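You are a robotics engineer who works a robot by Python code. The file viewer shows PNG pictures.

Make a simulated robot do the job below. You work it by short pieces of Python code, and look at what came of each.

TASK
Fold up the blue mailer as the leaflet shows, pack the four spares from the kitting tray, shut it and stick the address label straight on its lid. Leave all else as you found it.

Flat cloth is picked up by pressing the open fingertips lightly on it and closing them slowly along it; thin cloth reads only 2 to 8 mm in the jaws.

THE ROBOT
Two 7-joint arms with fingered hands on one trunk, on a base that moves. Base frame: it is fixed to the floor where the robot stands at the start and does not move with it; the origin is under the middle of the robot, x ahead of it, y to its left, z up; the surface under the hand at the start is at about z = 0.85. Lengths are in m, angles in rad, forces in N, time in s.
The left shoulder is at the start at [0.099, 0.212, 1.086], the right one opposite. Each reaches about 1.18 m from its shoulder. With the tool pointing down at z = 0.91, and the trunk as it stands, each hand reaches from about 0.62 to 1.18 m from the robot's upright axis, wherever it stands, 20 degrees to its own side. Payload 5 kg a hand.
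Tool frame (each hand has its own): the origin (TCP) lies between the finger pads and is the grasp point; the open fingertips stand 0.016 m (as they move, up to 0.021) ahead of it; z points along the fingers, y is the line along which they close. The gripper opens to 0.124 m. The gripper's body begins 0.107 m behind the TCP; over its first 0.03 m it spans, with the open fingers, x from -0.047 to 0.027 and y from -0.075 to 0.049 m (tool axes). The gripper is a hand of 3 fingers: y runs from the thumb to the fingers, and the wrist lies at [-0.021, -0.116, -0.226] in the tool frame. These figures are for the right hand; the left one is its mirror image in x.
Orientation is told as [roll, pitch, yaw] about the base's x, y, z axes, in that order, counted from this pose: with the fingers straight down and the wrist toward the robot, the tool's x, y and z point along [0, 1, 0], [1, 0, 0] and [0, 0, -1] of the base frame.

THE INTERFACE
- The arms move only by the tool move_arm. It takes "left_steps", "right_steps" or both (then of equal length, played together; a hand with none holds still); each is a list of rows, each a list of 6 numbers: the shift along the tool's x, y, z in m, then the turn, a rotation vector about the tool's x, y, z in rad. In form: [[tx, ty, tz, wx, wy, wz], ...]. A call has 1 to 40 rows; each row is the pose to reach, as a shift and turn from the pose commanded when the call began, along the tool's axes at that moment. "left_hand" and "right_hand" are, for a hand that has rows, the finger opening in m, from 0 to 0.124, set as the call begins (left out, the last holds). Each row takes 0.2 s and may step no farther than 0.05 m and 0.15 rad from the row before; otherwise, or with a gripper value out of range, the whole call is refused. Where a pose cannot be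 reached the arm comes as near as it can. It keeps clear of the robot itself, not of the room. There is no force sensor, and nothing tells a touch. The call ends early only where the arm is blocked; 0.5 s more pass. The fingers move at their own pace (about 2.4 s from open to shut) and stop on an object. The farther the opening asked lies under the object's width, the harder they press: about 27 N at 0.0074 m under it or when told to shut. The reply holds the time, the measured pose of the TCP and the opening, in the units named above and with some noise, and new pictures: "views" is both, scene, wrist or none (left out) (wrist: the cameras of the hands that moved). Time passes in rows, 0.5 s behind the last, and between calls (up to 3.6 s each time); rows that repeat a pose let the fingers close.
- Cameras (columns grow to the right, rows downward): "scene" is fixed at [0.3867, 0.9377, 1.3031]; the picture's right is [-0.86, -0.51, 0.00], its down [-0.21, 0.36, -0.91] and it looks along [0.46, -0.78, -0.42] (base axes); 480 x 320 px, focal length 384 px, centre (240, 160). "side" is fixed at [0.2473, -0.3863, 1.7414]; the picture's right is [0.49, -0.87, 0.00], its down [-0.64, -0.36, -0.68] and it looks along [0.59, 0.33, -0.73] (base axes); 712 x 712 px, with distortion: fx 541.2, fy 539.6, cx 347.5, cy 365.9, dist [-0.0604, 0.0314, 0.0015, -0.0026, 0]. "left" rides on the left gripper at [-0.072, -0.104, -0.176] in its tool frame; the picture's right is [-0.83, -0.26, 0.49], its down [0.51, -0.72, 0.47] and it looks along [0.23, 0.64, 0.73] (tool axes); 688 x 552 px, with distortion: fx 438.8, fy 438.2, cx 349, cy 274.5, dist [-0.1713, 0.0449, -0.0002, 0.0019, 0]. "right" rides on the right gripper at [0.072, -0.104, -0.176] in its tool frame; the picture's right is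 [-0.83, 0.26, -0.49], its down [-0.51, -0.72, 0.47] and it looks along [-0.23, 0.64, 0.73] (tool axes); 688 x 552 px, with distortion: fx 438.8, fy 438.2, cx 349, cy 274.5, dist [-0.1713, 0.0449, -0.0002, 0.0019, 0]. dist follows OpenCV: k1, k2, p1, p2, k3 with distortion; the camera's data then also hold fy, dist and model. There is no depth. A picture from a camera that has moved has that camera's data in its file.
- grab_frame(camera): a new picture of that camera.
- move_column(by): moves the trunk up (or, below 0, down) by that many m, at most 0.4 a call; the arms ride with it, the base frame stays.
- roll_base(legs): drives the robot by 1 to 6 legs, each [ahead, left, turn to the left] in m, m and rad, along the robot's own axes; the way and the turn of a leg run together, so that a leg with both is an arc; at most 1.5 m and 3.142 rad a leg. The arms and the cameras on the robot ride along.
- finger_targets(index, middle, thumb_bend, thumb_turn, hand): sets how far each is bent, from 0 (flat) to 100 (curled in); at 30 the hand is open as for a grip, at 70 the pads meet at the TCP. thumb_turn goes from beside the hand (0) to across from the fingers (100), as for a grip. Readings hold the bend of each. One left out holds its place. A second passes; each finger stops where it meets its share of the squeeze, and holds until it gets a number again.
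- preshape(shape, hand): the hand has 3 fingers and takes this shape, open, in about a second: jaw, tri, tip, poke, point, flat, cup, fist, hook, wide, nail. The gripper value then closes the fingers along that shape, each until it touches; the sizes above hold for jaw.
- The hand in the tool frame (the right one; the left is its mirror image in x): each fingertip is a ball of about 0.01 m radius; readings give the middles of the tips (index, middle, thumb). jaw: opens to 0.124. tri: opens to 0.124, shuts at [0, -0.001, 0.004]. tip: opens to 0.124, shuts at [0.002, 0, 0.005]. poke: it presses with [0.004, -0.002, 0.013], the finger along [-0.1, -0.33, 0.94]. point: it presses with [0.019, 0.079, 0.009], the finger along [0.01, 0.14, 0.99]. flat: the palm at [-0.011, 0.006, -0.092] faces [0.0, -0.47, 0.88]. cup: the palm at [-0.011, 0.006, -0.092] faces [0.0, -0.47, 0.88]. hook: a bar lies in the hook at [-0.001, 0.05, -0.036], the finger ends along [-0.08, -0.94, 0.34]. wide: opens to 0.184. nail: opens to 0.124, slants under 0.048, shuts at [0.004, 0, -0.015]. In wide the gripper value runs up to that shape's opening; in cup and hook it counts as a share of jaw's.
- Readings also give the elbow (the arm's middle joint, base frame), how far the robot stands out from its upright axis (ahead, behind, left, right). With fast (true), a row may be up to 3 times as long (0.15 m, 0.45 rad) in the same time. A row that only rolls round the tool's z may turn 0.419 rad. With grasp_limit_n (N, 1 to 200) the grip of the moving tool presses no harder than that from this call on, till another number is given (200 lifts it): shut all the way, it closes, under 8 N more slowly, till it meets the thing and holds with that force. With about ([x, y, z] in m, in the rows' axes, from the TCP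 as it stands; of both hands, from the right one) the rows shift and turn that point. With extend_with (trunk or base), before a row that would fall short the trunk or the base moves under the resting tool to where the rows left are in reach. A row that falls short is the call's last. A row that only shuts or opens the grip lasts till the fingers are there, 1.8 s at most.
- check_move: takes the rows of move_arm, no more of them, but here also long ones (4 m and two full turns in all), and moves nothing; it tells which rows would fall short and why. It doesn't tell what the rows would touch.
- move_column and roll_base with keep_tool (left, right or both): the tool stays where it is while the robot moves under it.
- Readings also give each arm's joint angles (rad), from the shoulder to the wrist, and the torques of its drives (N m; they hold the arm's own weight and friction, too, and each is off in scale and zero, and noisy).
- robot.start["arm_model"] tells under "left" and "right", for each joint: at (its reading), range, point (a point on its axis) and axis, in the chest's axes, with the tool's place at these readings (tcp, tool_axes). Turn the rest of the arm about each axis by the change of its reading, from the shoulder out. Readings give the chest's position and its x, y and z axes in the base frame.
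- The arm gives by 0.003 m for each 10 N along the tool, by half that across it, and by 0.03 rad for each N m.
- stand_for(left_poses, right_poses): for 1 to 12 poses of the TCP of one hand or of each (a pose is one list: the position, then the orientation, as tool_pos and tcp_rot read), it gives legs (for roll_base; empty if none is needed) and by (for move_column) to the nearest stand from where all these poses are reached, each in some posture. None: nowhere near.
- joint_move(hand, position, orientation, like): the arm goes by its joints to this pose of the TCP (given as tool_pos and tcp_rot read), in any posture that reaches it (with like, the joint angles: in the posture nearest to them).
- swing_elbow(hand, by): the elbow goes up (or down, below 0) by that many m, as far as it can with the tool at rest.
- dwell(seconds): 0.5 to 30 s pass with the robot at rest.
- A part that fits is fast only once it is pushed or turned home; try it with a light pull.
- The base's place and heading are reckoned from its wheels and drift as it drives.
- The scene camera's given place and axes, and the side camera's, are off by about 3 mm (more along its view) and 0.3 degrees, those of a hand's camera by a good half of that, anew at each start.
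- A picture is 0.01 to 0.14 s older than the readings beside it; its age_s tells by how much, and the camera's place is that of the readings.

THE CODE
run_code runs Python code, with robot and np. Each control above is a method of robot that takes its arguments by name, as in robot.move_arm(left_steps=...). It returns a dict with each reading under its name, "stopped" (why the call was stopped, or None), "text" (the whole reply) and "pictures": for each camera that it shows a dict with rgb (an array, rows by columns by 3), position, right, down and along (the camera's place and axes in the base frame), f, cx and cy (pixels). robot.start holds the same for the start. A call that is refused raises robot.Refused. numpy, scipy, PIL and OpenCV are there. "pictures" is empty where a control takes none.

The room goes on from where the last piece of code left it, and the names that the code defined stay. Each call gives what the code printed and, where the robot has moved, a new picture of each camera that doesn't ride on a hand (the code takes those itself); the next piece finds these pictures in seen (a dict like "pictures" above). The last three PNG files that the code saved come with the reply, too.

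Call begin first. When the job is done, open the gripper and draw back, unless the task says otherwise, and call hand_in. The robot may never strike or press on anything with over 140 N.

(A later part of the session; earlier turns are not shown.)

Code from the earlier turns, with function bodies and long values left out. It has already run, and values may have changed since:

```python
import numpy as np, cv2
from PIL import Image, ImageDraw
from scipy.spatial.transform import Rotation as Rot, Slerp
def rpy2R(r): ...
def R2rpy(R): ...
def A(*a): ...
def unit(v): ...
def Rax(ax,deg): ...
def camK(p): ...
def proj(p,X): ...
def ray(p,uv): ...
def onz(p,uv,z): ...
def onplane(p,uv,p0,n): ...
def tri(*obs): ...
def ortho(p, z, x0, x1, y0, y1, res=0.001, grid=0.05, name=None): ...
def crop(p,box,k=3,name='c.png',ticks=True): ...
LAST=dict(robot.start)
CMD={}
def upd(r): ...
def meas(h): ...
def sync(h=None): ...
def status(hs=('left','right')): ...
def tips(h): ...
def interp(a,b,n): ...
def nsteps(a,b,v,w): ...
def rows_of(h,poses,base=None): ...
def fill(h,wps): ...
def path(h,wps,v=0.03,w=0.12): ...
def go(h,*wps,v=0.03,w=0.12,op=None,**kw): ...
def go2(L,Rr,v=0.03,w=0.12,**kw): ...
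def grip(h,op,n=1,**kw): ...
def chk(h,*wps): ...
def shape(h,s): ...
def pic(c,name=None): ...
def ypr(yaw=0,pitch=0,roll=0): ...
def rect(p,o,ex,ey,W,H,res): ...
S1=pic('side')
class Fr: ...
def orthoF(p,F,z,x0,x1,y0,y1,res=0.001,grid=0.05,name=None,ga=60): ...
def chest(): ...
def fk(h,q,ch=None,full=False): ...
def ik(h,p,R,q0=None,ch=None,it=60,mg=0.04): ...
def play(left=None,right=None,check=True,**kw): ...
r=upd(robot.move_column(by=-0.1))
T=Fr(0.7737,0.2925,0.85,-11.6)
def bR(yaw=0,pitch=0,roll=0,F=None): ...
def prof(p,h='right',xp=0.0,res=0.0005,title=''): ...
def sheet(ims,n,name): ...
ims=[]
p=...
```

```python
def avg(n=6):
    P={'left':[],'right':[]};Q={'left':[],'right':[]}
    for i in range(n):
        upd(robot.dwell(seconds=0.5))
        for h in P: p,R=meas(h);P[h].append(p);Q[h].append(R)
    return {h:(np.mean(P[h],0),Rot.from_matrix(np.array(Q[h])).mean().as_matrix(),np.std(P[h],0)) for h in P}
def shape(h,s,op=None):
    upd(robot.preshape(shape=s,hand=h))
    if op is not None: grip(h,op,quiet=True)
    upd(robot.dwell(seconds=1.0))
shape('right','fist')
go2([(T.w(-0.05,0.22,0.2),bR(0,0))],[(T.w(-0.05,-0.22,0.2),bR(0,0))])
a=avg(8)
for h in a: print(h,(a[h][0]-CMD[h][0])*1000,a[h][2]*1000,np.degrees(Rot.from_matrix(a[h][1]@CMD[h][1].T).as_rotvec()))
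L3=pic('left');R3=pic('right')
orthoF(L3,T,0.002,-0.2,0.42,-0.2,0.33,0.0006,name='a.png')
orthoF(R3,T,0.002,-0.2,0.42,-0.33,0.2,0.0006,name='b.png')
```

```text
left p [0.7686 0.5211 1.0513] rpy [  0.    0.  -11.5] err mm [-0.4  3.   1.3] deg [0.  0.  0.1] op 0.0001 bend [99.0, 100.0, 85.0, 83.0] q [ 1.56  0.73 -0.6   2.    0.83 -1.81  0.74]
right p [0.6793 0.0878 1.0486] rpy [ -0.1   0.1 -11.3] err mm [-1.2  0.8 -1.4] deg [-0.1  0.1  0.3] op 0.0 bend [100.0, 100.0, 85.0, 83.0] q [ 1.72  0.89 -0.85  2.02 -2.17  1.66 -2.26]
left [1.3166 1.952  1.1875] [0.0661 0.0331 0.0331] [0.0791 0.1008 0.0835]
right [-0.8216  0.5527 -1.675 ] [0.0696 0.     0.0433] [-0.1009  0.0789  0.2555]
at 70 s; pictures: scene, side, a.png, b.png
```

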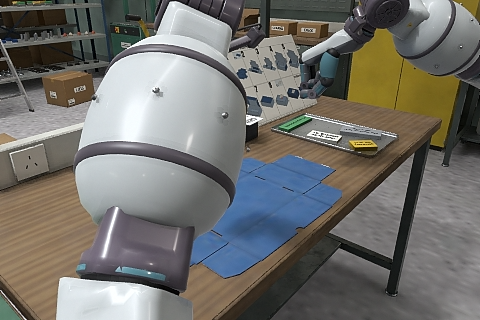

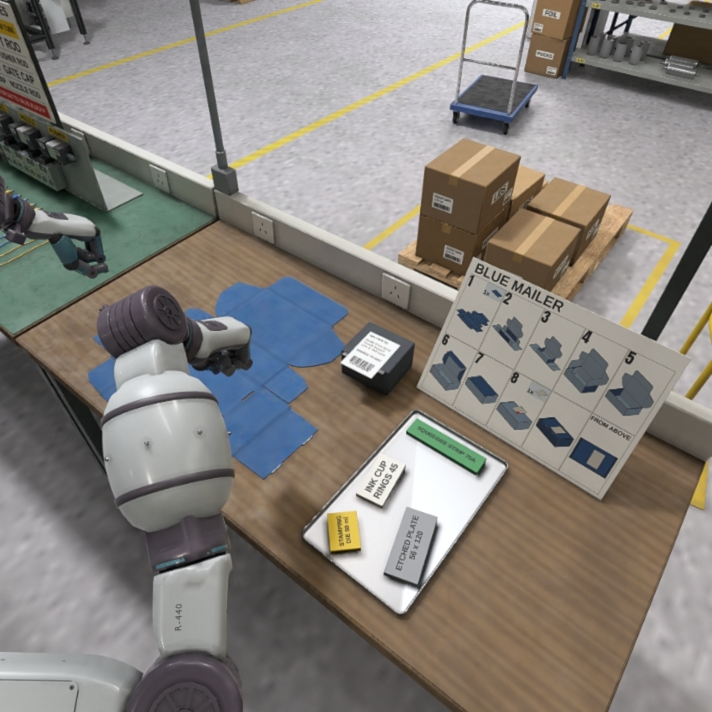

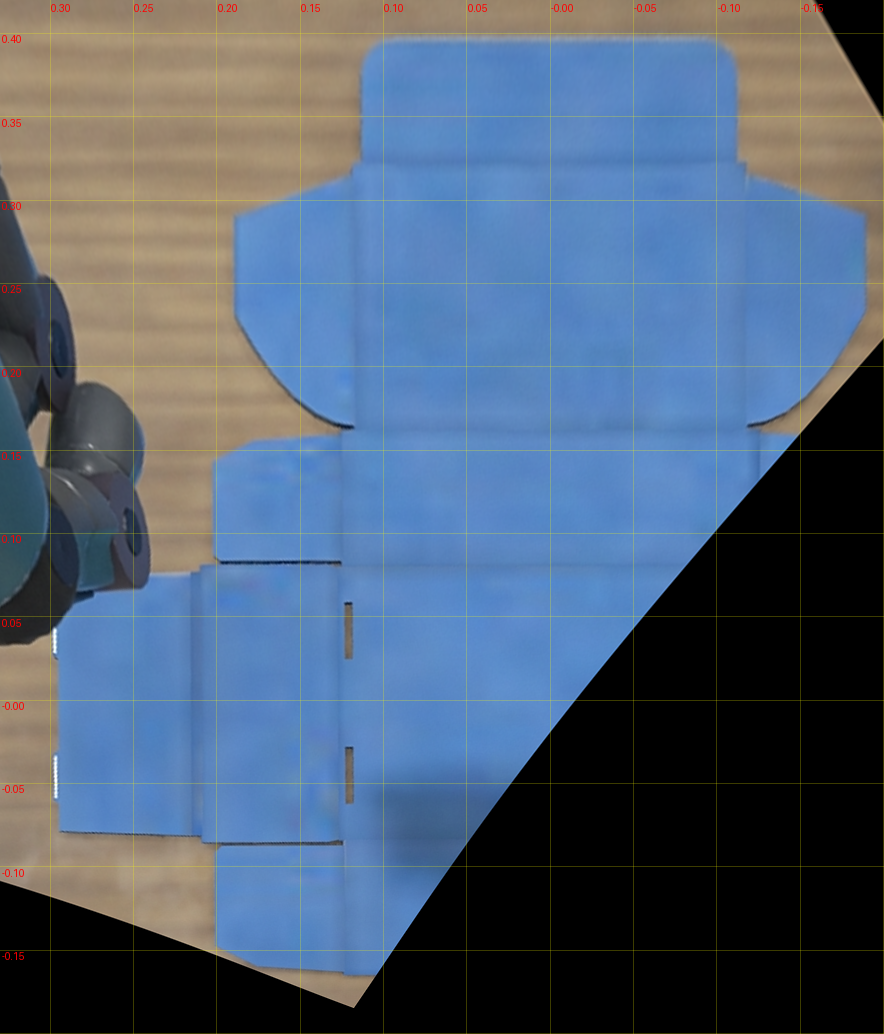

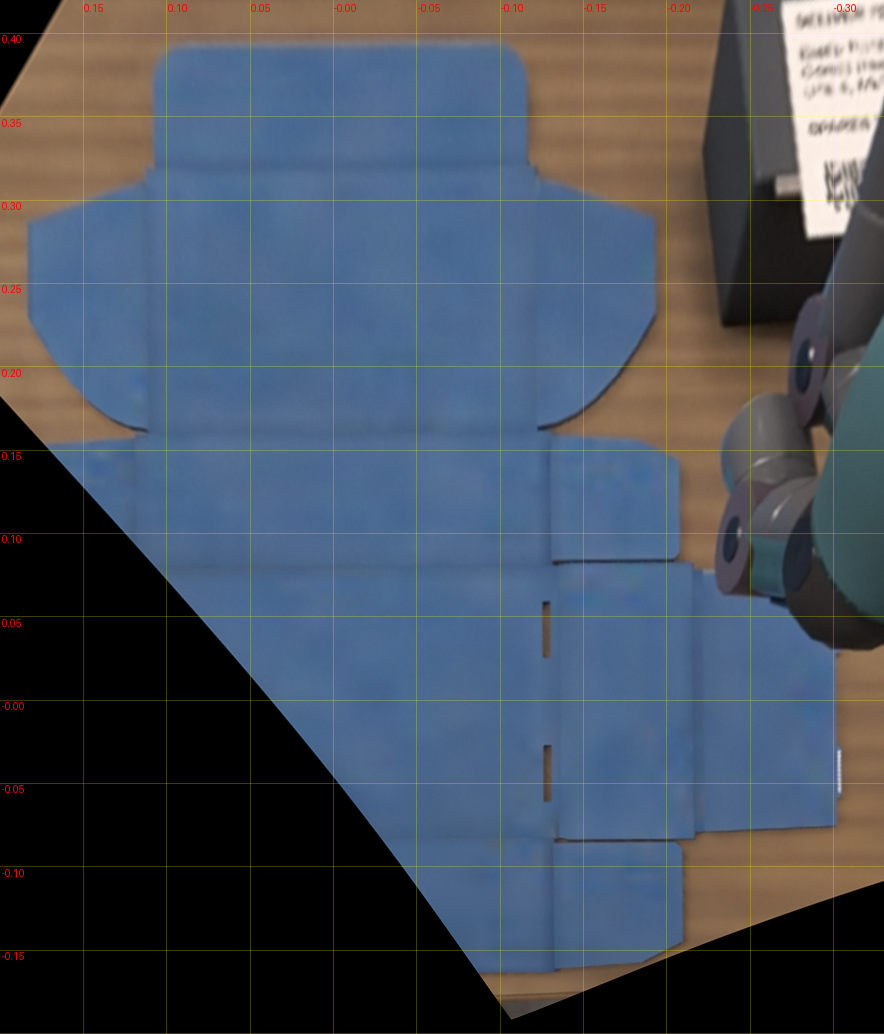

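```python
def snap(h):
    upd(robot.dwell(seconds=0.5)); p=pic(h); p['tool']=meas(h); p['hand']=h; return p
CAL=[]
for h,sg in (('left',1),('right',-1)):
    o='right' if h=='left' else 'left'
    go(o,(T.w(-0.05,-sg*0.40,0.28),bR(0,0)),quiet=True)
    for pos,ori in (((-0.12,0.2,0.22),(0,0)),((-0.02,0.10,0.12),(0,10)),((0.0,0.14,0.16),(-35,-10)),((0.08,0.22,0.16),(-60,-25)),((-0.05,0.15,0.2),(35,5)),((0.1,0.12,0.2),(50,15)),((-0.15,0.1,0.08),(5,-20))):
        try:
            go(h,(T.w(pos[0],sg*pos[1],pos[2]),bR(sg*ori[0],ori[1])),quiet=True)
            CAL.append(snap(h))
        except RuntimeError as e: print(h,pos,ori,str(e)[:150])
    go(h,(T.w(-0.05,sg*0.30,0.22),bR(0,0)))
sheet([Image.fromarray(p['rgb']).resize((344,276)) for p in CAL],4,'a.png')
```

```text
left p [0.7856 0.5974 1.0701] rpy [  0.2  -0.1 -11.5] err mm [0.6 1.  0.1] deg [ 0.2 -0.1  0.1] op 0.0001 bend [100.0, 100.0, 85.0, 83.0] q [ 2.35  1.11 -1.59  1.97  1.24 -1.28  0.89]
right (0.08, 0.22, 0.16) (-60, -25) NOT MOVED: right hand would fall short: row 2, 3, 4, 5 (row 2: joint 7 at its end (1 is at the shoulder); short by 0.017 m and 0.07 rad; another postu
right p [0.6634 0.0102 1.0676] rpy [ -0.1   0.1 -11.5] err mm [-1.   1.5 -2.4] deg [-0.1  0.1  0.1] op 0.0 bend [100.0, 100.0, 85.0, 83.0] q [ 2.43  1.14 -1.68  1.98 -1.88  1.26 -2.23]
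at 115 s; pictures: scene, side, a.png
```

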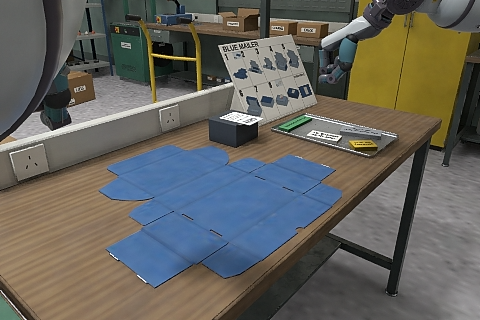

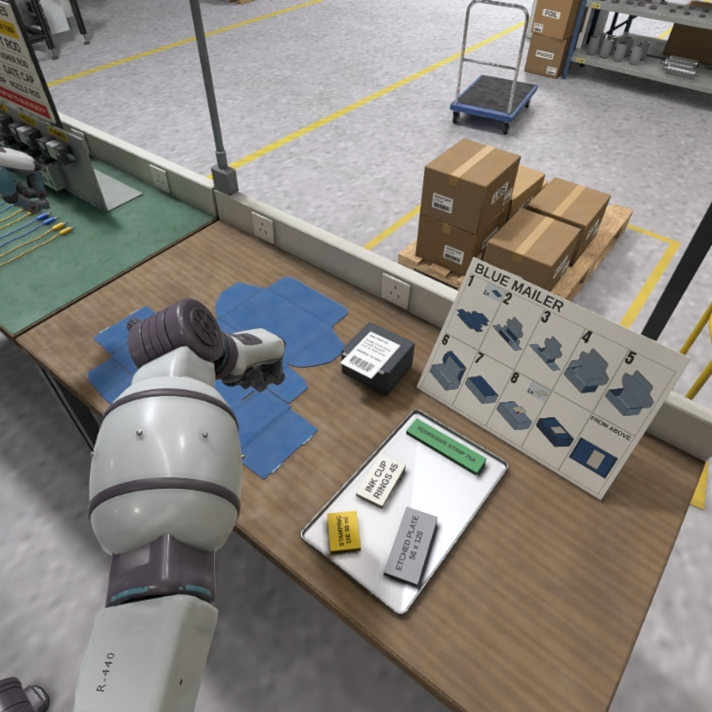

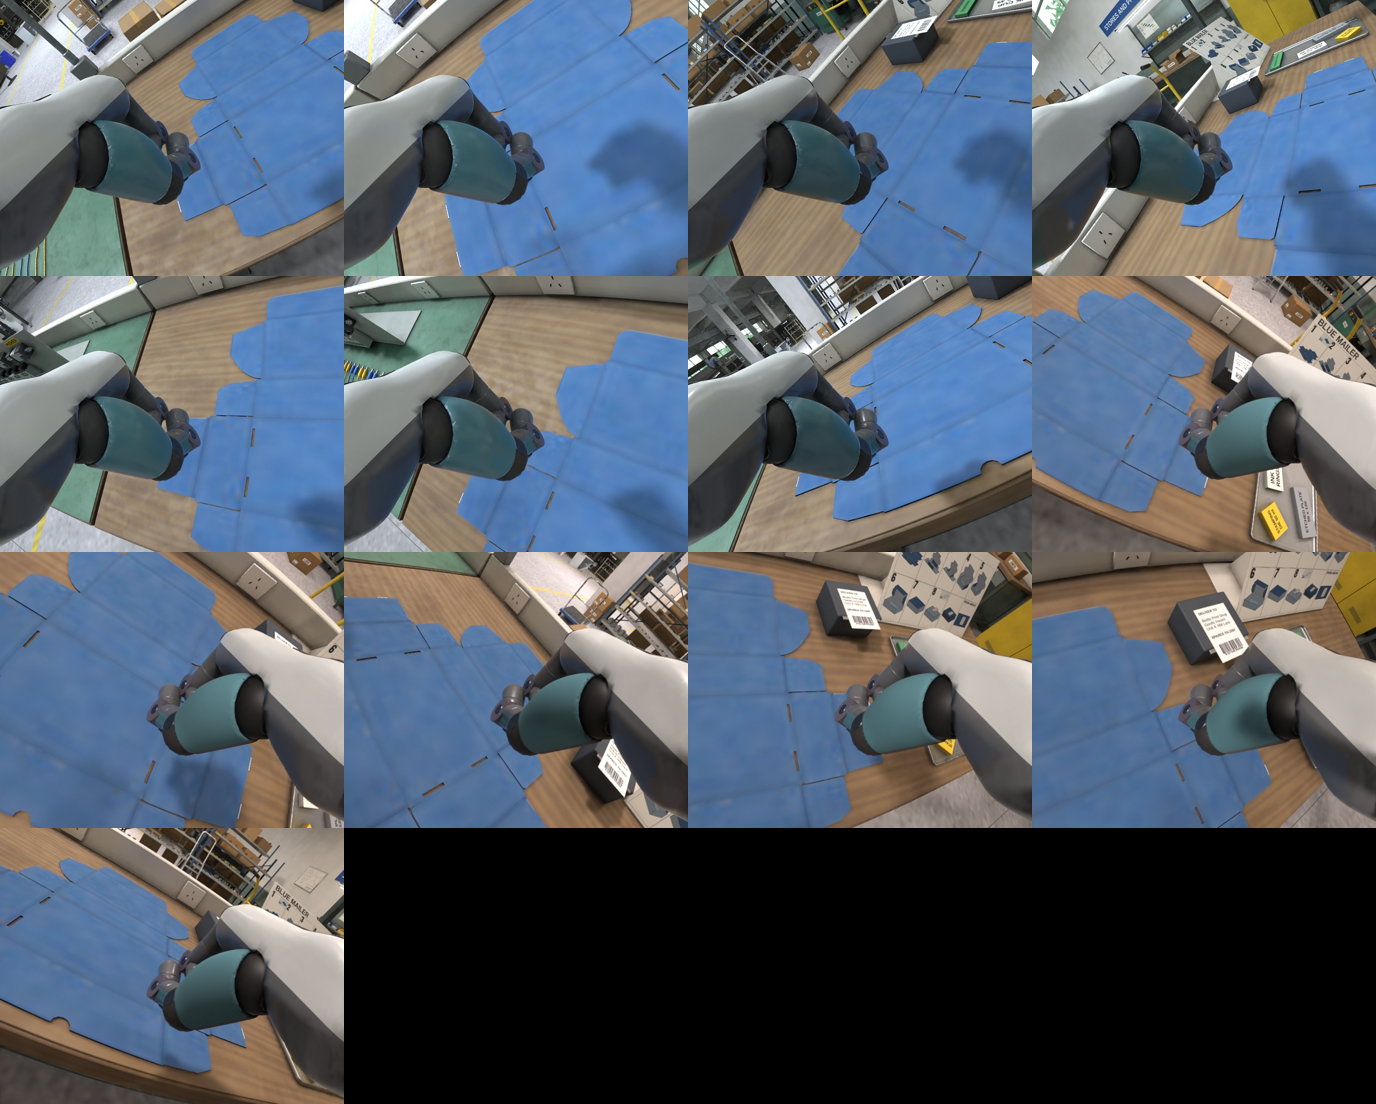

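```python
lib5=r'''
from scipy.optimize import least_squares
from scipy.ndimage import map_coordinates
def mir(P): return [(x,-y) for x,y in P]
def mirx(P): return [(-x,y) for x,y in P]
PAN={}
def pan(n,par,poly,hp=None,ha=None): PAN[n]=dict(par=par,poly=np.array([(x,y,0) for x,y in poly])/1000.,hp=None if hp is None else A(hp[0],hp[1],0)/1000,ha=None if ha is None else A(*ha))
pan('base',None,[(-82,-128),(82,-128),(82,128),(-82,128)])
pan('F','base',[(-82,124.5),(-162.5,124.5),(-162.5,11),(-155,8),(-152,0),(-155,-8),(-162.5,-11),(-162.5,-124.5),(-82,-124.5)],(-82,0),(0,1,0))
pan('K','base',[(82,124.5),(163,124.5),(163,-124.5),(82,-124.5)],(82,0),(0,-1,0))
ear=[(85,124.5),(85,199),(88,201.6),(146,201.6),(158,180),(161,124.5)]
for s,sg in (('L',1),('R',-1)):
    m=(lambda P:P) if sg==1 else mir
    pan('eK'+s,'K',m(ear),(0,124.5*sg),(sg,0,0))
    pan('eF'+s,'F',m(mirx(ear)),(0,124.5*sg),(sg,0,0))
    pan('S'+s,'base',m([(-83,128),(-83,209),(83,209),(83,128)]),(0,128*sg),(sg,0,0))
    pan('T'+s,'S'+s,m([(-79,209),(-79,215.5),(79,215.5),(79,209)]),(0,209*sg),(sg,0,0))
    pan('I'+s,'T'+s,m([(-79,215.5),(-76.5,295),(76.5,295),(79,215.5)]),(0,215.5*sg),(sg,0,0))
pan('D','K',[(163,118.5),(324.5,118.5),(324.5,-118.5),(163,-118.5)],(163,0),(0,-1,0))
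for s,sg in (('L',1),('R',-1)):
    m=(lambda P:P) if sg==1 else mir
    pan('w'+s,'D',m([(166,118.5),(169.4,132),(182,150),(206,171),(233,189.2),(293,189.2),(316.4,118.5)]),(0,118.5*sg),(sg,0,0))
pan('U','D',[(324.5,113),(380,113),(393,108),(399,94),(399,-94),(393,-108),(380,-113),(324.5,-113)],(324.5,0),(0,-1,0))
SLOTS=[np.array([(sx*26.7,sy*118.3,0),(sx*60,sy*118.3,0),(sx*60,sy*123,0),(sx*26.7,sy*123,0)])/1000 for sx in(1,-1) for sy in (1,-1)]
ZT=0.002
def panT(ang):
    Tm={}
    for n,q in PAN.items():
        if q['par'] is None: Tm[n]=(np.eye(3),A(0,0,ZT))
        else:
            R,t=Tm[q['par']];Ri=Rax(q['ha'],ang.get(n,0));Tm[n]=(R@Ri,t+R@(q['hp']-Ri@q['hp']))
    return Tm
def panP(ang,n,xy,z=0):
    R,t=panT(ang)[n];return R@A(xy[0],xy[1],z)+t
def overlay(p,F,ang,k=1.5,box=None,name=None,only=None,col=(255,255,0,200)):
    box=box or (0,0,p['rgb'].shape[1],p['rgb'].shape[0])
    im=crop(p,box,k,None);d=ImageDraw.Draw(im,'RGBA');Tm=panT(ang)
    polys=[(n,q['poly']@Tm[n][0].T+Tm[n][1]) for n,q in PAN.items() if only is None or n in only]+[('s',s+Tm['base'][1]) for s in SLOTS]
    for n,P in polys:
        P=np.r_[P,P[:1]];Q=np.concatenate([np.linspace(P[i],P[i+1],8) for i in range(len(P)-1)])
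        uv=proj(p,F.w(Q));uv2=(uv-A(*box[:2])+.5)*k
        for i in range(len(uv)-1):
            if uv[i,0]>-5000 and uv[i+1,0]>-5000: d.line([tuple(uv2[i]),tuple(uv2[i+1])],fill=col)
    if name: im.save(name)
    return im
def blue(p):
    r=p['rgb'].astype(float);return r[...,2]-r[...,0]
def corr(p,c):
    q=dict(p);K,d,Rc,pos=camK(p);Rn=Rot.from_rotvec(c[3:6]).as_matrix().T@Rc
    q['position']=pos+Rc.T@c[:3];q['right'],q['down'],q['along']=Rn;return q
def edge_samples():
    E=[]
    def add(a,b,inside,n=6):
        a=A(*a,0)/1000;b=A(*b,0)/1000;t=unit(b-a);nn=np.cross(t,[0,0,1])
        if nn@(A(*inside,0)/1000-a)>0: nn=-nn
        for s in np.linspace(0.2,0.8,n): E.append((a+(b-a)*s,t,nn))
    for sg in (1,-1):
        add((399,0),(399,94*sg),(350,0));add((324.5,113*sg),(380,113*sg),(350,0));add((233,189.2*sg),(293,189.2*sg),(250,0))
        add((293,189.2*sg),(316.4,118.5*sg),(250,150*sg));add((-162.5,11*sg),(-162.5,124*sg),(0,0))
        for sx in (1,-1):
            add((88*sx,201.6*sg),(146*sx,201.6*sg),(0,0));add((158*sx,180*sg),(161*sx,124.5*sg),(0,150*sg),4)
            add((79*sx,215.5*sg),(76.5*sx,295*sg),(0,250*sg))
            add((26.7*sx,118.3*sg),(60*sx,118.3*sg),(0,0),4);add((26.7*sx,123*sg),(60*sx,123*sg),(0,200*sg),4)
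        add((-27,295*sg),(27,295*sg),(0,0))
    return [np.array(x) for x in zip(*E)]
ES=edge_samples()
def find_edges(p,P,Tn,N,rng=6):
    uv=proj(p,P);ut=proj(p,P+Tn*0.001)-uv;un=proj(p,P+N*0.001)-uv
    ut/=np.linalg.norm(ut,axis=1,keepdims=True)+1e-9;n=np.c_[ut[:,1],-ut[:,0]];n*=np.sign((n*un).sum(1))[:,None]
    b=blue(p);H,W=b.shape;out=[];s=np.arange(-rng,rng+.01,0.25)
    for i in range(len(P)):
        if not(10<uv[i,0]<W-10 and 10<uv[i,1]<H-10): continue
        pr=np.mean([map_coordinates(b,[(uv[i,1]+s*n[i,1]+k*ut[i,1]),(uv[i,0]+s*n[i,0]+k*ut[i,0])],order=1) for k in(-1,0,1)],0)
        hi=pr.max();lo=pr.min()
        if hi<45 or lo>5: continue
        th=(hi+max(lo,-15))/2
        c=np.where((pr[:-1]>=th)&(pr[1:]<th))[0]
        if len(c)!=1: continue
        c=c[0];e=s[c]+0.25*(pr[c]-th)/(pr[c]-pr[c+1]);out.append((i,uv[i]+e*n[i],n[i]))
    if not out: return np.zeros(0,int),np.zeros((0,2)),np.zeros((0,2))
    return [np.array(x) for x in zip(*out)]
'''
open('lib5.py','w').write(lib5); exec(lib5)
L3['hand']='left';R3['hand']='right'
SS=pic('side');SC=pic('scene'); S1['hand']='side'; SC['hand']='scene'
views=CAL+[L3,R3,S1,SC]
idx={'left':4,'right':10,'side':16,'scene':22}
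x=np.r_[0.772,0.292,0.85,-11.6,np.zeros(24)]
def mk(x): return Fr(*x[:4])
for it,rng in enumerate((9,6,4,3)):
    F=mk(x);obs=[]
    for p in views:
        q=corr(p,x[idx[p['hand']]:idx[p['hand']]+6])
        obs.append(find_edges(q,F.w(ES[0]+A(0,0,ZT)),ES[1]@F.R.T,ES[2]@F.R.T,rng))
    def res(x,sep=False):
        F=mk(x);o=[]
        for p,(i,uv,n) in zip(views,obs):
            q=corr(p,x[idx[p['hand']]:idx[p['hand']]+6]);o.append(((proj(q,F.w(ES[0][i]+A(0,0,ZT)))-uv)*n).sum(1))
        if sep: return o
        pri=np.r_[x[4:16]/np.tile([.002]*3+[.003]*3,2),x[16:]/np.tile([.005]*3+[.006]*3,2)]*1.5
        return np.concatenate(o+[pri])
    x=least_squares(res,x,loss='soft_l1',f_scale=0.7,x_scale=np.r_[[.001]*3,0.1,[.001]*24]).x
print(mk(x));print((x[4:]*1000).reshape(4,6))
print([(len(o),round(float(np.sqrt((o**2).mean())),2)) for o in res(x,True)])
```

```text
Fr(0.7710,0.2882,0.8505,-11.29)
[[ 4.9262 -1.3327  0.2846 -2.0992 -3.9612 -2.6087]
 [-2.75    1.0281 -2.022   3.463   3.3944  4.2715]
 [-1.7669 -1.8006 -4.7973 -1.3936  4.5138 -0.6247]
 [ 2.0564 -1.801  -0.9642  2.6145 -1.2599  0.5471]]
[(94, 1.21), (50, 0.71), (84, 0.91), (71, 0.69), (68, 1.07), (51, 1.04), (95, 0.83), (111, 0.83), (54, 0.96), (75, 0.89), (66, 1.04), (42, 0.63), (102, 1.02), (91, 1.46), (100, 0.68), (136, 0.29), (135, 0.17)]
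at 115 s; pictures: none, as the robot has not moved
```

```python
CORR={k:x[i:i+6].copy() for k,i in idx.items()}
B=mk(x); T=Fr(*x[:4]); print(B)
_pic=lambda c: robot.grab_frame(camera=c)['pictures'][c]
def pic(c,name=None):
    p=corr(_pic(c),CORR[c]); p['hand']=c
    if name: Image.fromarray(p['rgb']).save(name)
    return p
def camrel(h):
    p=pic(h);P,R=meas(h);K,d,Rc,c=camK(p);return R.T@(c-P),Rc@R
upd(robot.dwell(seconds=0.5))
CAM={h:camrel(h) for h in ('left','right')}; print(CAM)
def look_pose(h,target,R,dist,uv):
    # tool position so that target is seen at pixel uv at that distance
    c,Rc=CAM[h];v=unit([(uv[0]-349)/438.8,(uv[1]-274.5)/438.2,1])@Rc
    return np.array(target)-R@(c+v*dist)
shape('right','nail',0.04)
go('right',(T.w(0.0,-0.08,0.2),bR(0,0)))
Rl=bR(-55,-50); pl=look_pose('left',CMD['right'][0],Rl,0.19,(560,330)); print(T.l(pl), T.l(pl+Rl@CAM['left'][0]))
```

```text
Fr(0.7710,0.2882,0.8505,-11.29)
{'left': (array([-0.0768, -0.1012, -0.1732]), array([[-0.8307, -0.2561,  0.4942],
       [ 0.5043, -0.7222,  0.4734],
       [ 0.2357,  0.6425,  0.7291]])), 'right': (array([ 0.075 , -0.1069, -0.1777]), array([[-0.8315,  0.2566, -0.4926],
       [-0.5038, -0.7219,  0.4744],
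       [-0.2339,  0.6427,  0.7296]]))}
right p [0.757  0.2098 1.0494] rpy [ -0.1   0.1 -11.5] err mm [ 1.6  0.  -1.1] deg [-0.1  0.1 -0.2] op 0.0396 bend [68.0, 93.0, 50.0, 100.0] q [ 2.38  0.71 -1.69  1.86 -1.97  1.32 -1.92]
[ 0.0866 -0.0402  0.2227] [-0.0897  0.0777  0.2565]
at 122 s; pictures: scene, side
```

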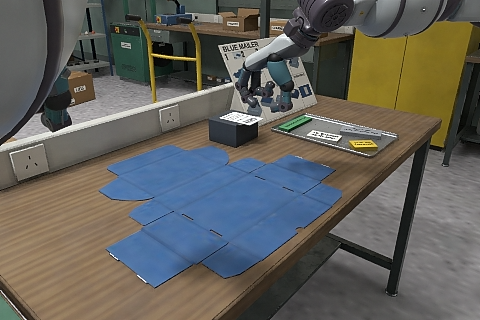

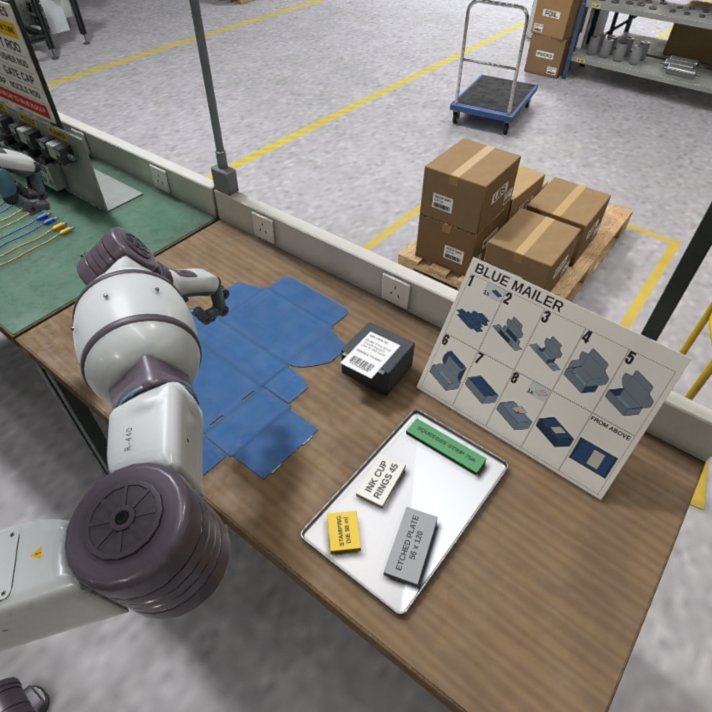

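```python
pl=look_pose('left',CMD['right'][0],Rl,0.26,(560,330)); print(T.l(pl))
go('left',(pl+A(0,0.08,0.02),Rl),(pl,Rl))
upd(robot.dwell(seconds=0.5))
p=pic('left','c.png');print(LAST['right_fingertips'])
prof(p,xp=0.004,res=0.00025).save('a.png')
q=pic('right','b.png')
```

```text
[0.0536 0.0179 0.2436]
left p [0.8302 0.297  1.0918] rpy [  0.2 -49.8 -66.2] err mm [ 3.1  1.7 -2.3] deg [ 0.2 -0.   0.2] op 0.0001 bend [100.0, 100.0, 85.0, 83.0] q [ 1.99  0.85 -1.45  1.76  2.02 -0.11 -0.53]
[[0.0039, 0.0302, -0.0141], [-0.0132, -0.0045, -0.0567], [0.0022, -0.0316, -0.0162]]
at 126 s; pictures: scene, side, c.png, a.png, b.png
```

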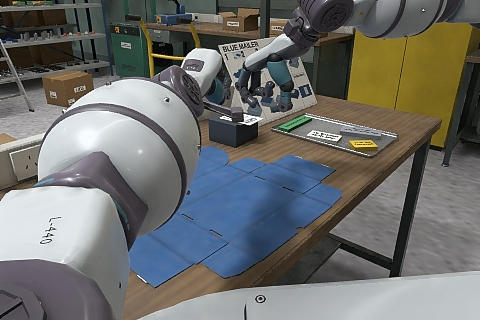

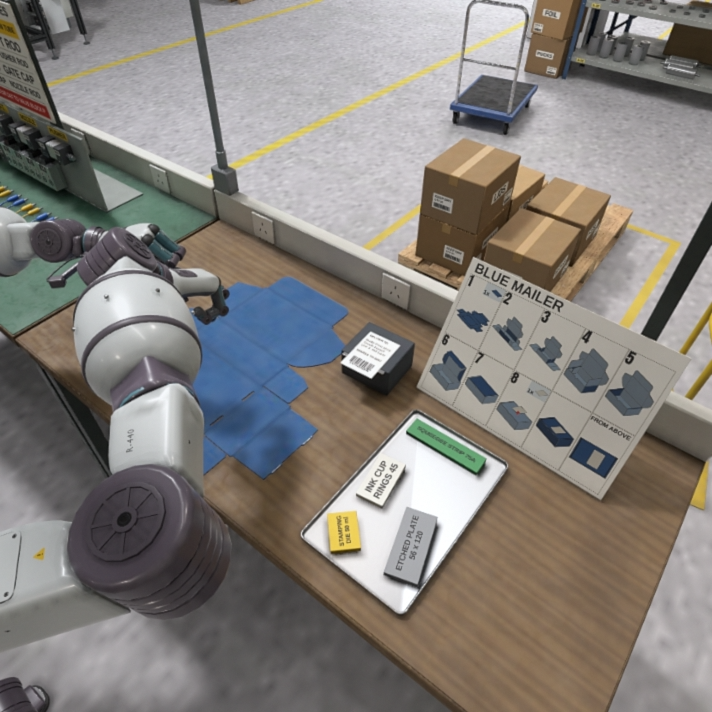

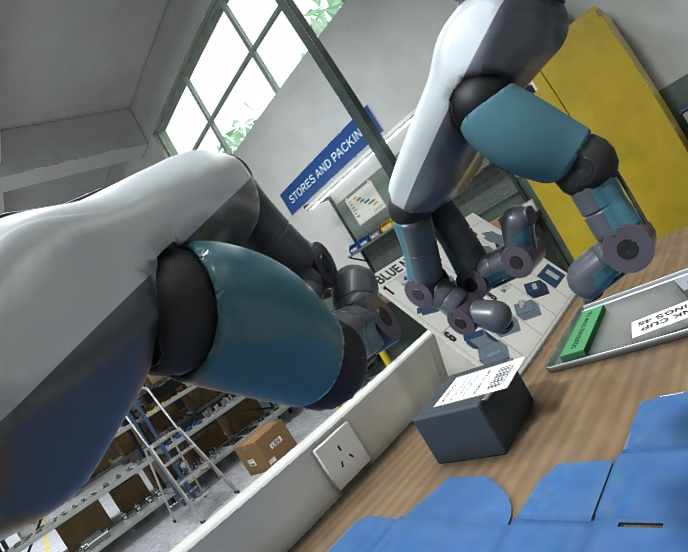

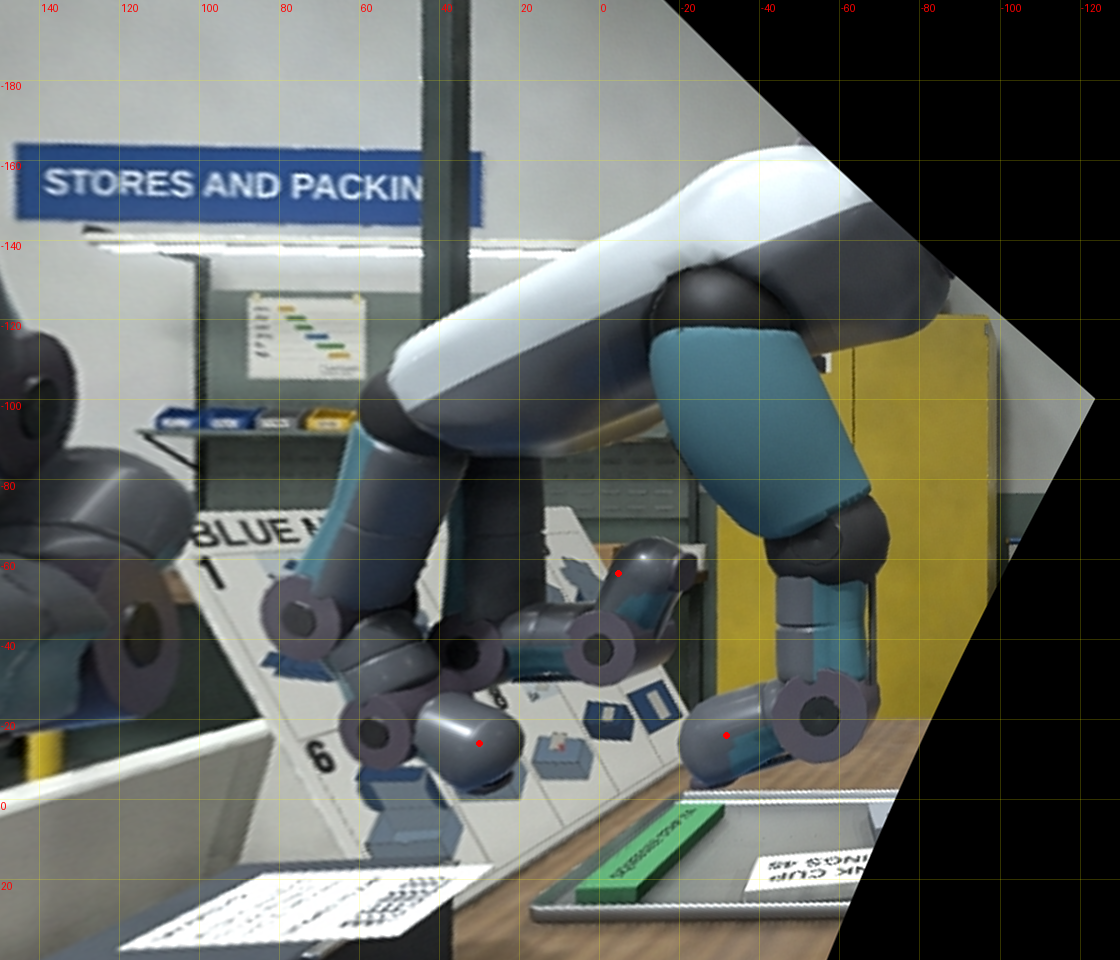

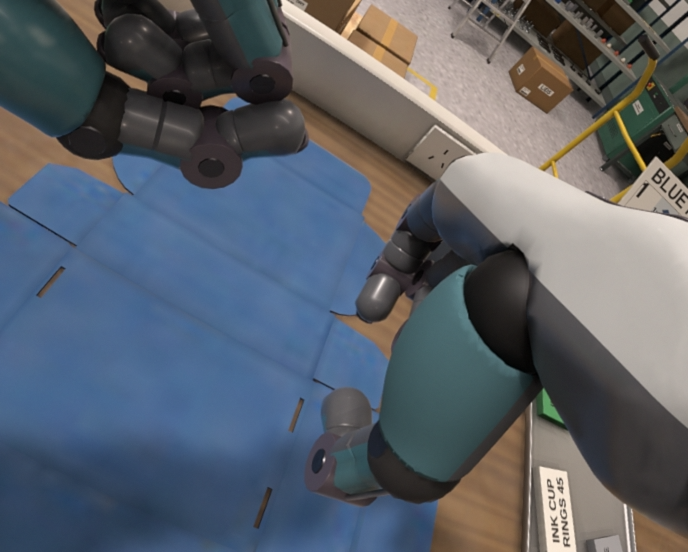

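```python
go('left',(T.w(-0.02,0.15,0.26),bR(-40,-30)),(T.w(-0.05,0.30,0.22),bR(0,0)))
go('right',(T.w(-0.08,-0.2,0.30),bR(0,-20)))
def jm(h,p,R,like=None):
    k=dict(hand=h,position=list(map(float,p)),orientation=list(map(float,R2rpy(R))))
    if like is not None: k['like']=list(map(float,like))
    r=upd(robot.joint_move(**k)); print(r['stopped'])
    if np.linalg.norm(meas(h)[0]-p)<0.008: CMD[h]=(np.array(p),R)
    else: sync(h)
    status([h])
q=np.array(LAST['right_joint angles']); q2=q.copy(); q2[4]+=np.pi;q2[5]*=-1;q2[6]+=np.pi; print(q,q2,fk('right',q2)[0],meas('right')[0])
jm('right',*CMD['right'],like=q2)
r=upd(robot.finger_targets(index=10,middle=10,hand='right')); upd(robot.dwell(seconds=1.5)); print(LAST['right_fingertips'],LAST['right_bend'])
pic('right','a.png')
```

```text
left p [0.7839 0.5921 1.0713] rpy [ -0.1   0.3 -11.2] err mm [ 3.1 -0.1  0.8] deg [0.  0.3 0.1] op 0.0001 bend [100.0, 100.0, 85.0, 83.0] q [ 1.79  1.01 -0.89  1.97  1.08 -1.57  0.79]
right p [0.6534 0.107  1.1491] rpy [ -0.1 -19.9 -11.3] err mm [-0.  -0.8 -1.4] deg [-0.   0.1 -0.1] op 0.0399 bend [68.0, 93.0, 50.0, 100.0] q [ 2.49  1.1  -1.62  2.25 -2.19  1.3  -1.89]
[ 2.492  1.096 -1.625  2.246 -2.192  1.3   -1.894] [ 2.492   1.096  -1.625   2.246   0.9496 -1.3     1.2476] [0.6521 0.1059 1.1495] [0.6534 0.107  1.1491]
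None
right p [0.6534 0.1075 1.1506] rpy [ -0.1 -20.1 -10.9] err mm [-0.  -0.3  0.1] deg [-0.1 -0.1  0.3] op 0.0399 bend [68.0, 93.0, 50.0, 100.0] q [ 2.4   1.1  -1.52  2.25  0.93 -1.33  1.22]
[[0.0134, 0.0949, -0.0101], [-0.0149, 0.0693, -0.0067], [0.002, -0.0307, -0.016]] [18.0, 33.0, 49.0, 100.0]
at 142 s; pictures: scene, side, a.png
```

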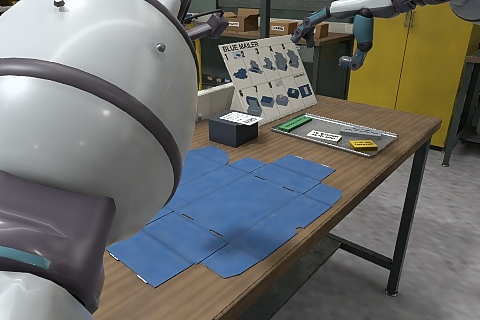

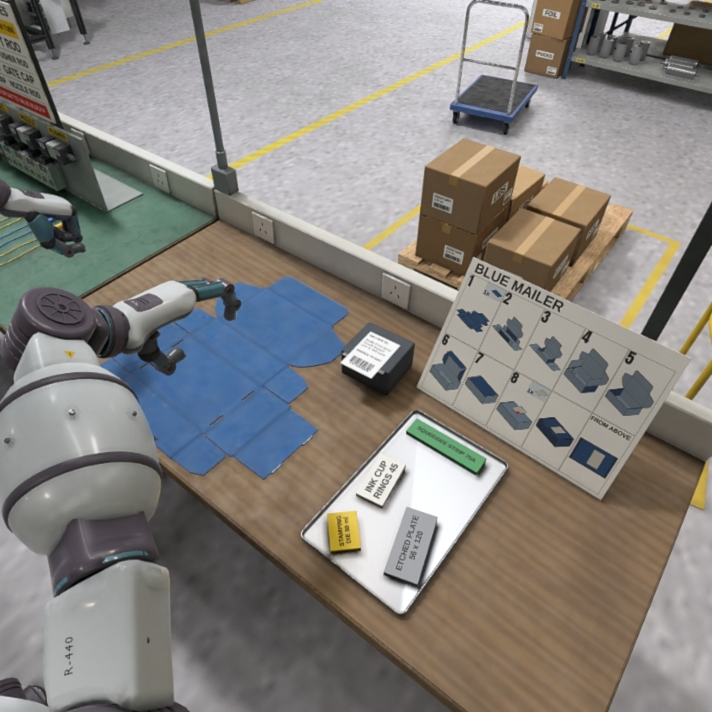

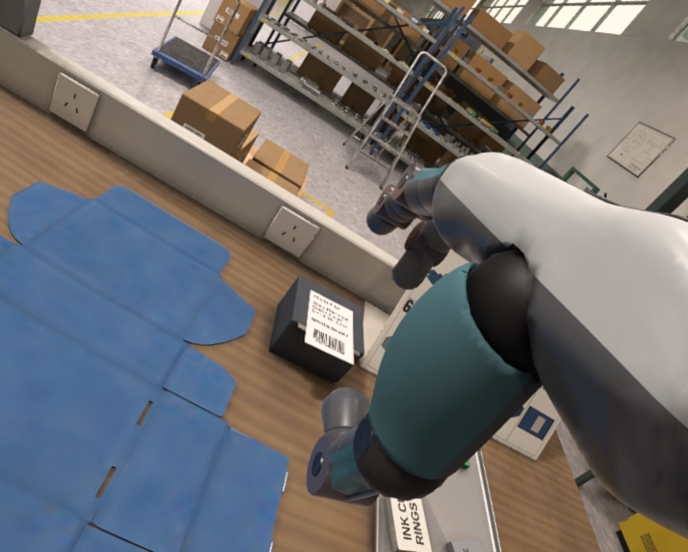

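```python
def ft(h,n=2,**k):
    for i in range(n): upd(robot.finger_targets(hand=h,**k))
    upd(robot.dwell(seconds=0.5)); print(h,LAST[h+'_fingertips'],LAST[h+'_bend'])
ft('right',index=0,middle=0)
shape('left','jaw',0.0); print(LAST['left_fingertips'])
go('left',(B.w(0.0,0.08,0.06),bR(-40,0)),(B.w(0.0,0.08,0.026),None))
def probe(h,d,n,F=None):
    F=F or T
    for i in range(n):
        go(h,CMD[h][0]+np.array(d),quiet=True,check=False)
        print('cmd',(F.l(CMD[h][0])*1000).round(1),'meas',(F.l(meas(h)[0])*1000).round(1),'tips z',(F.l(tips(h))[:,2]*1000).round(1),'ft',(np.array(LAST[h+'_fingertips'])[:,1:]*1000).round(1).ravel(),'tq',np.round(LAST[h+'_joint torques'],1))
probe('left',(0,0,-0.0015),8)
```

```text
right [[0.0155, 0.1186, -0.0298], [-0.0154, 0.1311, -0.0238], [0.0027, -0.0307, -0.0157]] [0.0, 0.0, 36.0, 100.0]
[[-0.0077, 0.0581, 0.0048], [0.0166, 0.0062, 0.0051], [0.0001, -0.007, 0.0041]]
left p [0.7869 0.3668 0.8756] rpy [ -0.1   0.1 -50.9] err mm [ 0.2  0.1 -0.9] deg [0.  0.2 0.4] op 0.0003 bend [70.0, 71.0, 70.0, 100.0] q [ 1.62  0.68 -1.06  1.76  1.07 -1.19  0.26]
cmd [-0.  80.  24.5] meas [ 0.4 80.3 24.4] tips z [19.3 21.7 22.2] ft [ 7.8  5.1  2.1  2.7 -2.2  2.2] tq [46.7  5.8 20.8  9.   0.3  1.2 -0.8]
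cmd [-0. 80. 23.] meas [-1.  81.5 21.1] tips z [16.2 18.4 18.3] ft [ 9.1  4.9  2.1  2.7 -2.7  2.8] tq [45.8  5.5 20.1  7.7  0.2  1.4 -0.9]
cmd [-0.  80.  21.5] meas [-0.8 81.4 20.8] tips z [15.9 18.1 18. ] ft [ 9.1  4.9  2.1  2.7 -2.7  2.8] tq [46.7  4.8 20.3  7.9  0.3  1.1 -0.8]
cmd [-0. 80. 20.] meas [-0.8 81.4 19.4] tips z [14.5 16.7 16.6] ft [ 9.1  4.9  2.1  2.7 -2.7  2.8] tq [46.   4.8 20.3  8.   0.3  1.2 -0.8]
cmd [-0.  80.  18.5] meas [-0.4 80.3 17.3] tips z [12.4 14.6 14.5] ft [ 9.1  4.9  2.1  2.7 -2.7  2.8] tq [46.   5.6 20.4  9.2  0.1  1.1 -0.8]
cmd [-0. 80. 17.] meas [-0.2 80.2 17.5] tips z [12.5 14.8 15.6] ft [ 9.1  5.   2.1  2.7 -2.5  1.9] tq [43.2  7.  18.1  7.  -0.1  0.8 -0.9]
cmd [-0.  80.  15.5] meas [ 1.4 81.6 18.7] tips z [14.3 16.  17. ] ft [ 7.6  4.5  2.1  2.7 -2.1  1.7] tq [40.4  4.9 15.8  8.   0.8  0.4 -0.8]
cmd [-0. 80. 14.] meas [ 0.2 80.5 18.2] tips z [12.7 15.9 16.2] ft [ 9.4  5.6  2.1  2.2 -2.3  2. ] tq [40.   7.1 15.5  6.1  0.2  0.4 -0.9]
at 163 s; pictures: scene, side
```

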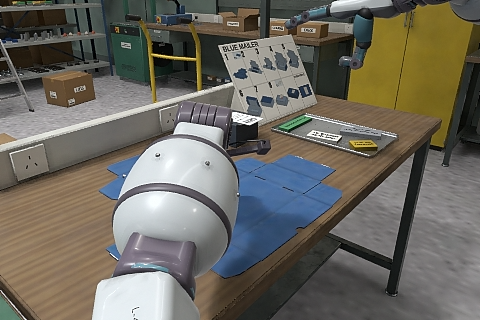

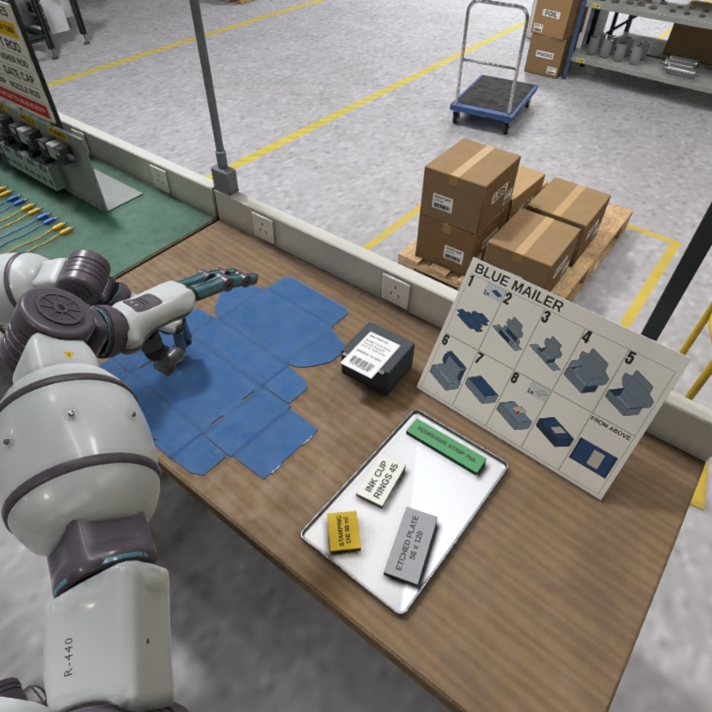

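```python
NT={'right':A(0.003,-0.024,-0.003),'left':A(-0.003,-0.024,-0.003)}
def at(P,R,off): return (np.array(P)-R@np.array(off),R)
Rr=bR(0,0)
go('right',at(B.w(-0.171,-0.07,0.08),Rr,NT['right']),at(B.w(-0.171,-0.07,0.006),Rr,NT['right']))
p=pic('right'); overlay(p,B,{},2,(100,200,560,552),'a.png')
probe('right',(0,0,-0.0015),5)
```

```text
right p [0.6134 0.2461 0.8539] rpy [  0.    0.  -11.4] err mm [0.8 0.7 0.4] deg [ 0.   0.  -0.1] op 0.136 bend [0.0, 0.0, 36.0, 100.0] q [ 2.06  0.8  -1.75  2.23  0.75 -1.38  1.56]
cmd [-147.   -73.     1.5] meas [-144.7  -72.4    1.6] tips z [31.4 25.4 17.3] ft [118.6 -29.8 131.1 -23.8 -30.7 -15.7] tq [34.4  1.4 17.5  4.5 -1.6  0.9  0.2]
cmd [-147.  -73.    0.] meas [-145.7  -72.4    0.7] tips z [30.5 24.5 16.4] ft [118.6 -29.8 131.1 -23.8 -30.7 -15.7] tq [34.3  1.1 18.1  4.2 -1.6  1.   0.3]
cmd [-147.   -73.    -1.5] meas [-146.6  -71.9   -1.2] tips z [28.6 22.6 14.5] ft [118.6 -29.8 131.1 -23.8 -30.7 -15.7] tq [34.5  1.4 17.9  4.2 -1.6  0.9  0.1]
cmd [-147.  -73.   -3.] meas [-145.7  -72.4   -3. ] tips z [26.8 20.8 12.7] ft [118.6 -29.8 131.1 -23.8 -30.7 -15.7] tq [33.5  0.6 17.8  4.6 -1.6  0.9  0.2]
cmd [-147.   -73.    -4.5] meas [-145.7  -71.3   -3.7] tips z [26.1 20.1 12. ] ft [118.6 -29.8 131.1 -23.8 -30.7 -15.7] tq [34.6  1.6 18.2  5.1 -1.5  0.8  0.3]
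at 171 s; pictures: scene, side, a.png
```

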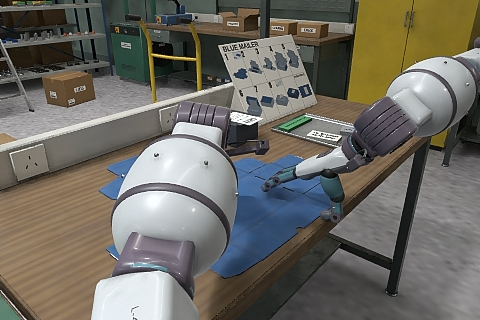

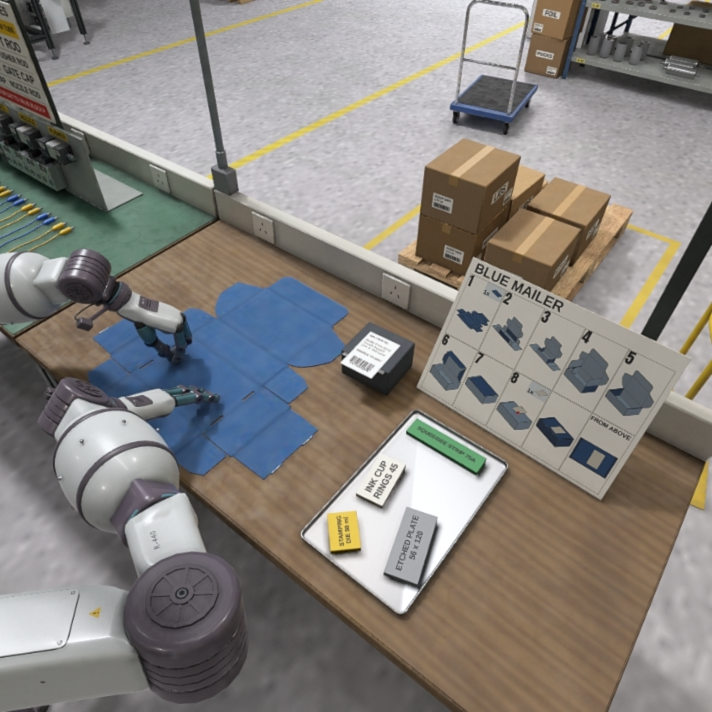

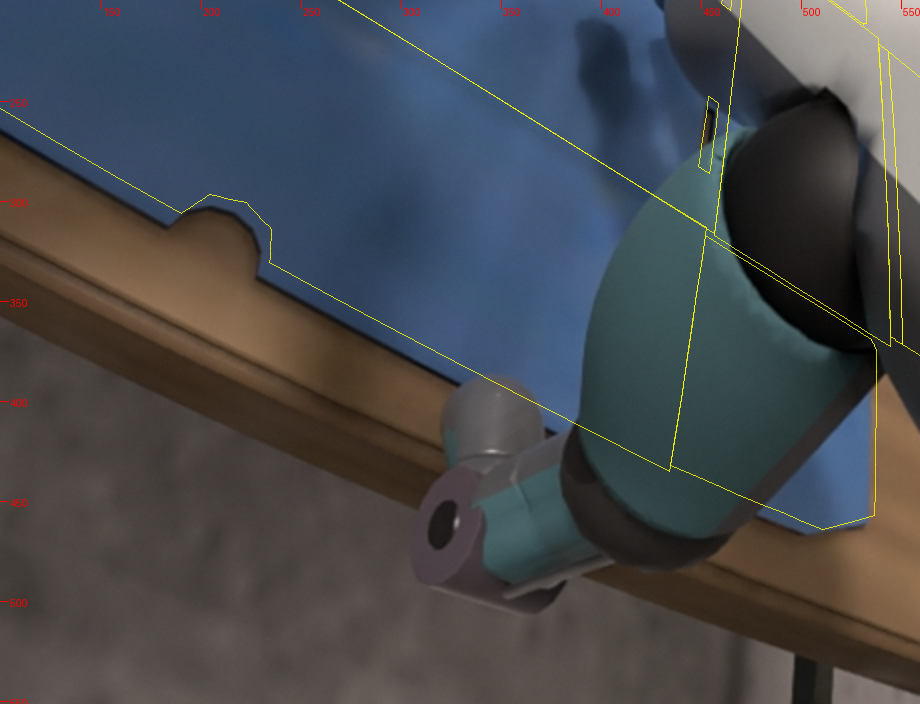

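```python
def fitflat(ps,F0,sel=None):
    x=np.r_[F0.o[:2],F0.yaw]
    P,Tn,N=ES
    if sel is not None: m=sel(P);P,Tn,N=P[m],Tn[m],N[m]
    for rng in (12,8,5,3):
        F=Fr(x[0],x[1],F0.o[2],x[2])
        obs=[find_edges(p,F.w(P+A(0,0,ZT)),Tn@F.R.T,N@F.R.T,rng) for p in ps]
        def res(x):
            F=Fr(x[0],x[1],F0.o[2],x[2])
            return np.concatenate([((proj(p,F.w(P[i]+A(0,0,ZT)))-uv)*n).sum(1) for p,(i,uv,n) in zip(ps,obs) if len(i)])
        s=least_squares(res,x,loss='soft_l1',f_scale=0.5,x_scale=[.001,.001,.1]);x=s.x
    F=Fr(x[0],x[1],F0.o[2],x[2]);print(F,'in T',(T.l(F.o)*1000).round(1),'n',len(s.fun),'rms',np.sqrt((s.fun**2).mean()).round(2));return F
fitflat([pic('side')],B);fitflat([pic('scene')],B);fitflat([pic('left')],B);fitflat([pic('right')],B)
probe('right',(0,0,-0.001),3)
```

```text
Fr(0.7709,0.2880,0.8505,-11.26) in T [-0.1 -0.2  0. ] n 109 rms 0.3
Fr(0.7706,0.2879,0.8505,-11.38) in T [-0.4 -0.4  0. ] n 58 rms 0.14
Fr(0.7687,0.2880,0.8505,-11.24) in T [-2.3 -0.7  0. ] n 56 rms 0.32
Fr(0.7673,0.2892,0.8505,-11.33) in T [-3.8  0.3  0. ] n 51 rms 0.34
cmd [-147.   -73.    -5.5] meas [-147.2  -73.3   -6.3] tips z [23.5 17.5  9.4] ft [118.6 -29.8 131.1 -23.8 -30.7 -15.7] tq [34.   1.5 17.6  4.9 -1.6  0.9  0.2]
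cmd [-147.   -73.    -6.5] meas [-146.9  -74.4   -5.9] tips z [23.9 17.9  9.8] ft [118.6 -29.8 131.1 -23.8 -30.7 -15.7] tq [34.2  0.5 17.3  3.7 -1.5  1.   0.2]
cmd [-147.   -73.    -7.5] meas [-147.3  -74.3   -6.1] tips z [23.7 17.7  9.6] ft [118.6 -29.8 131.1 -23.8 -31.4 -15.7] tq [31.7  1.6 16.3  4.5 -1.3  1.   0.1]
at 172 s; pictures: scene, side
```

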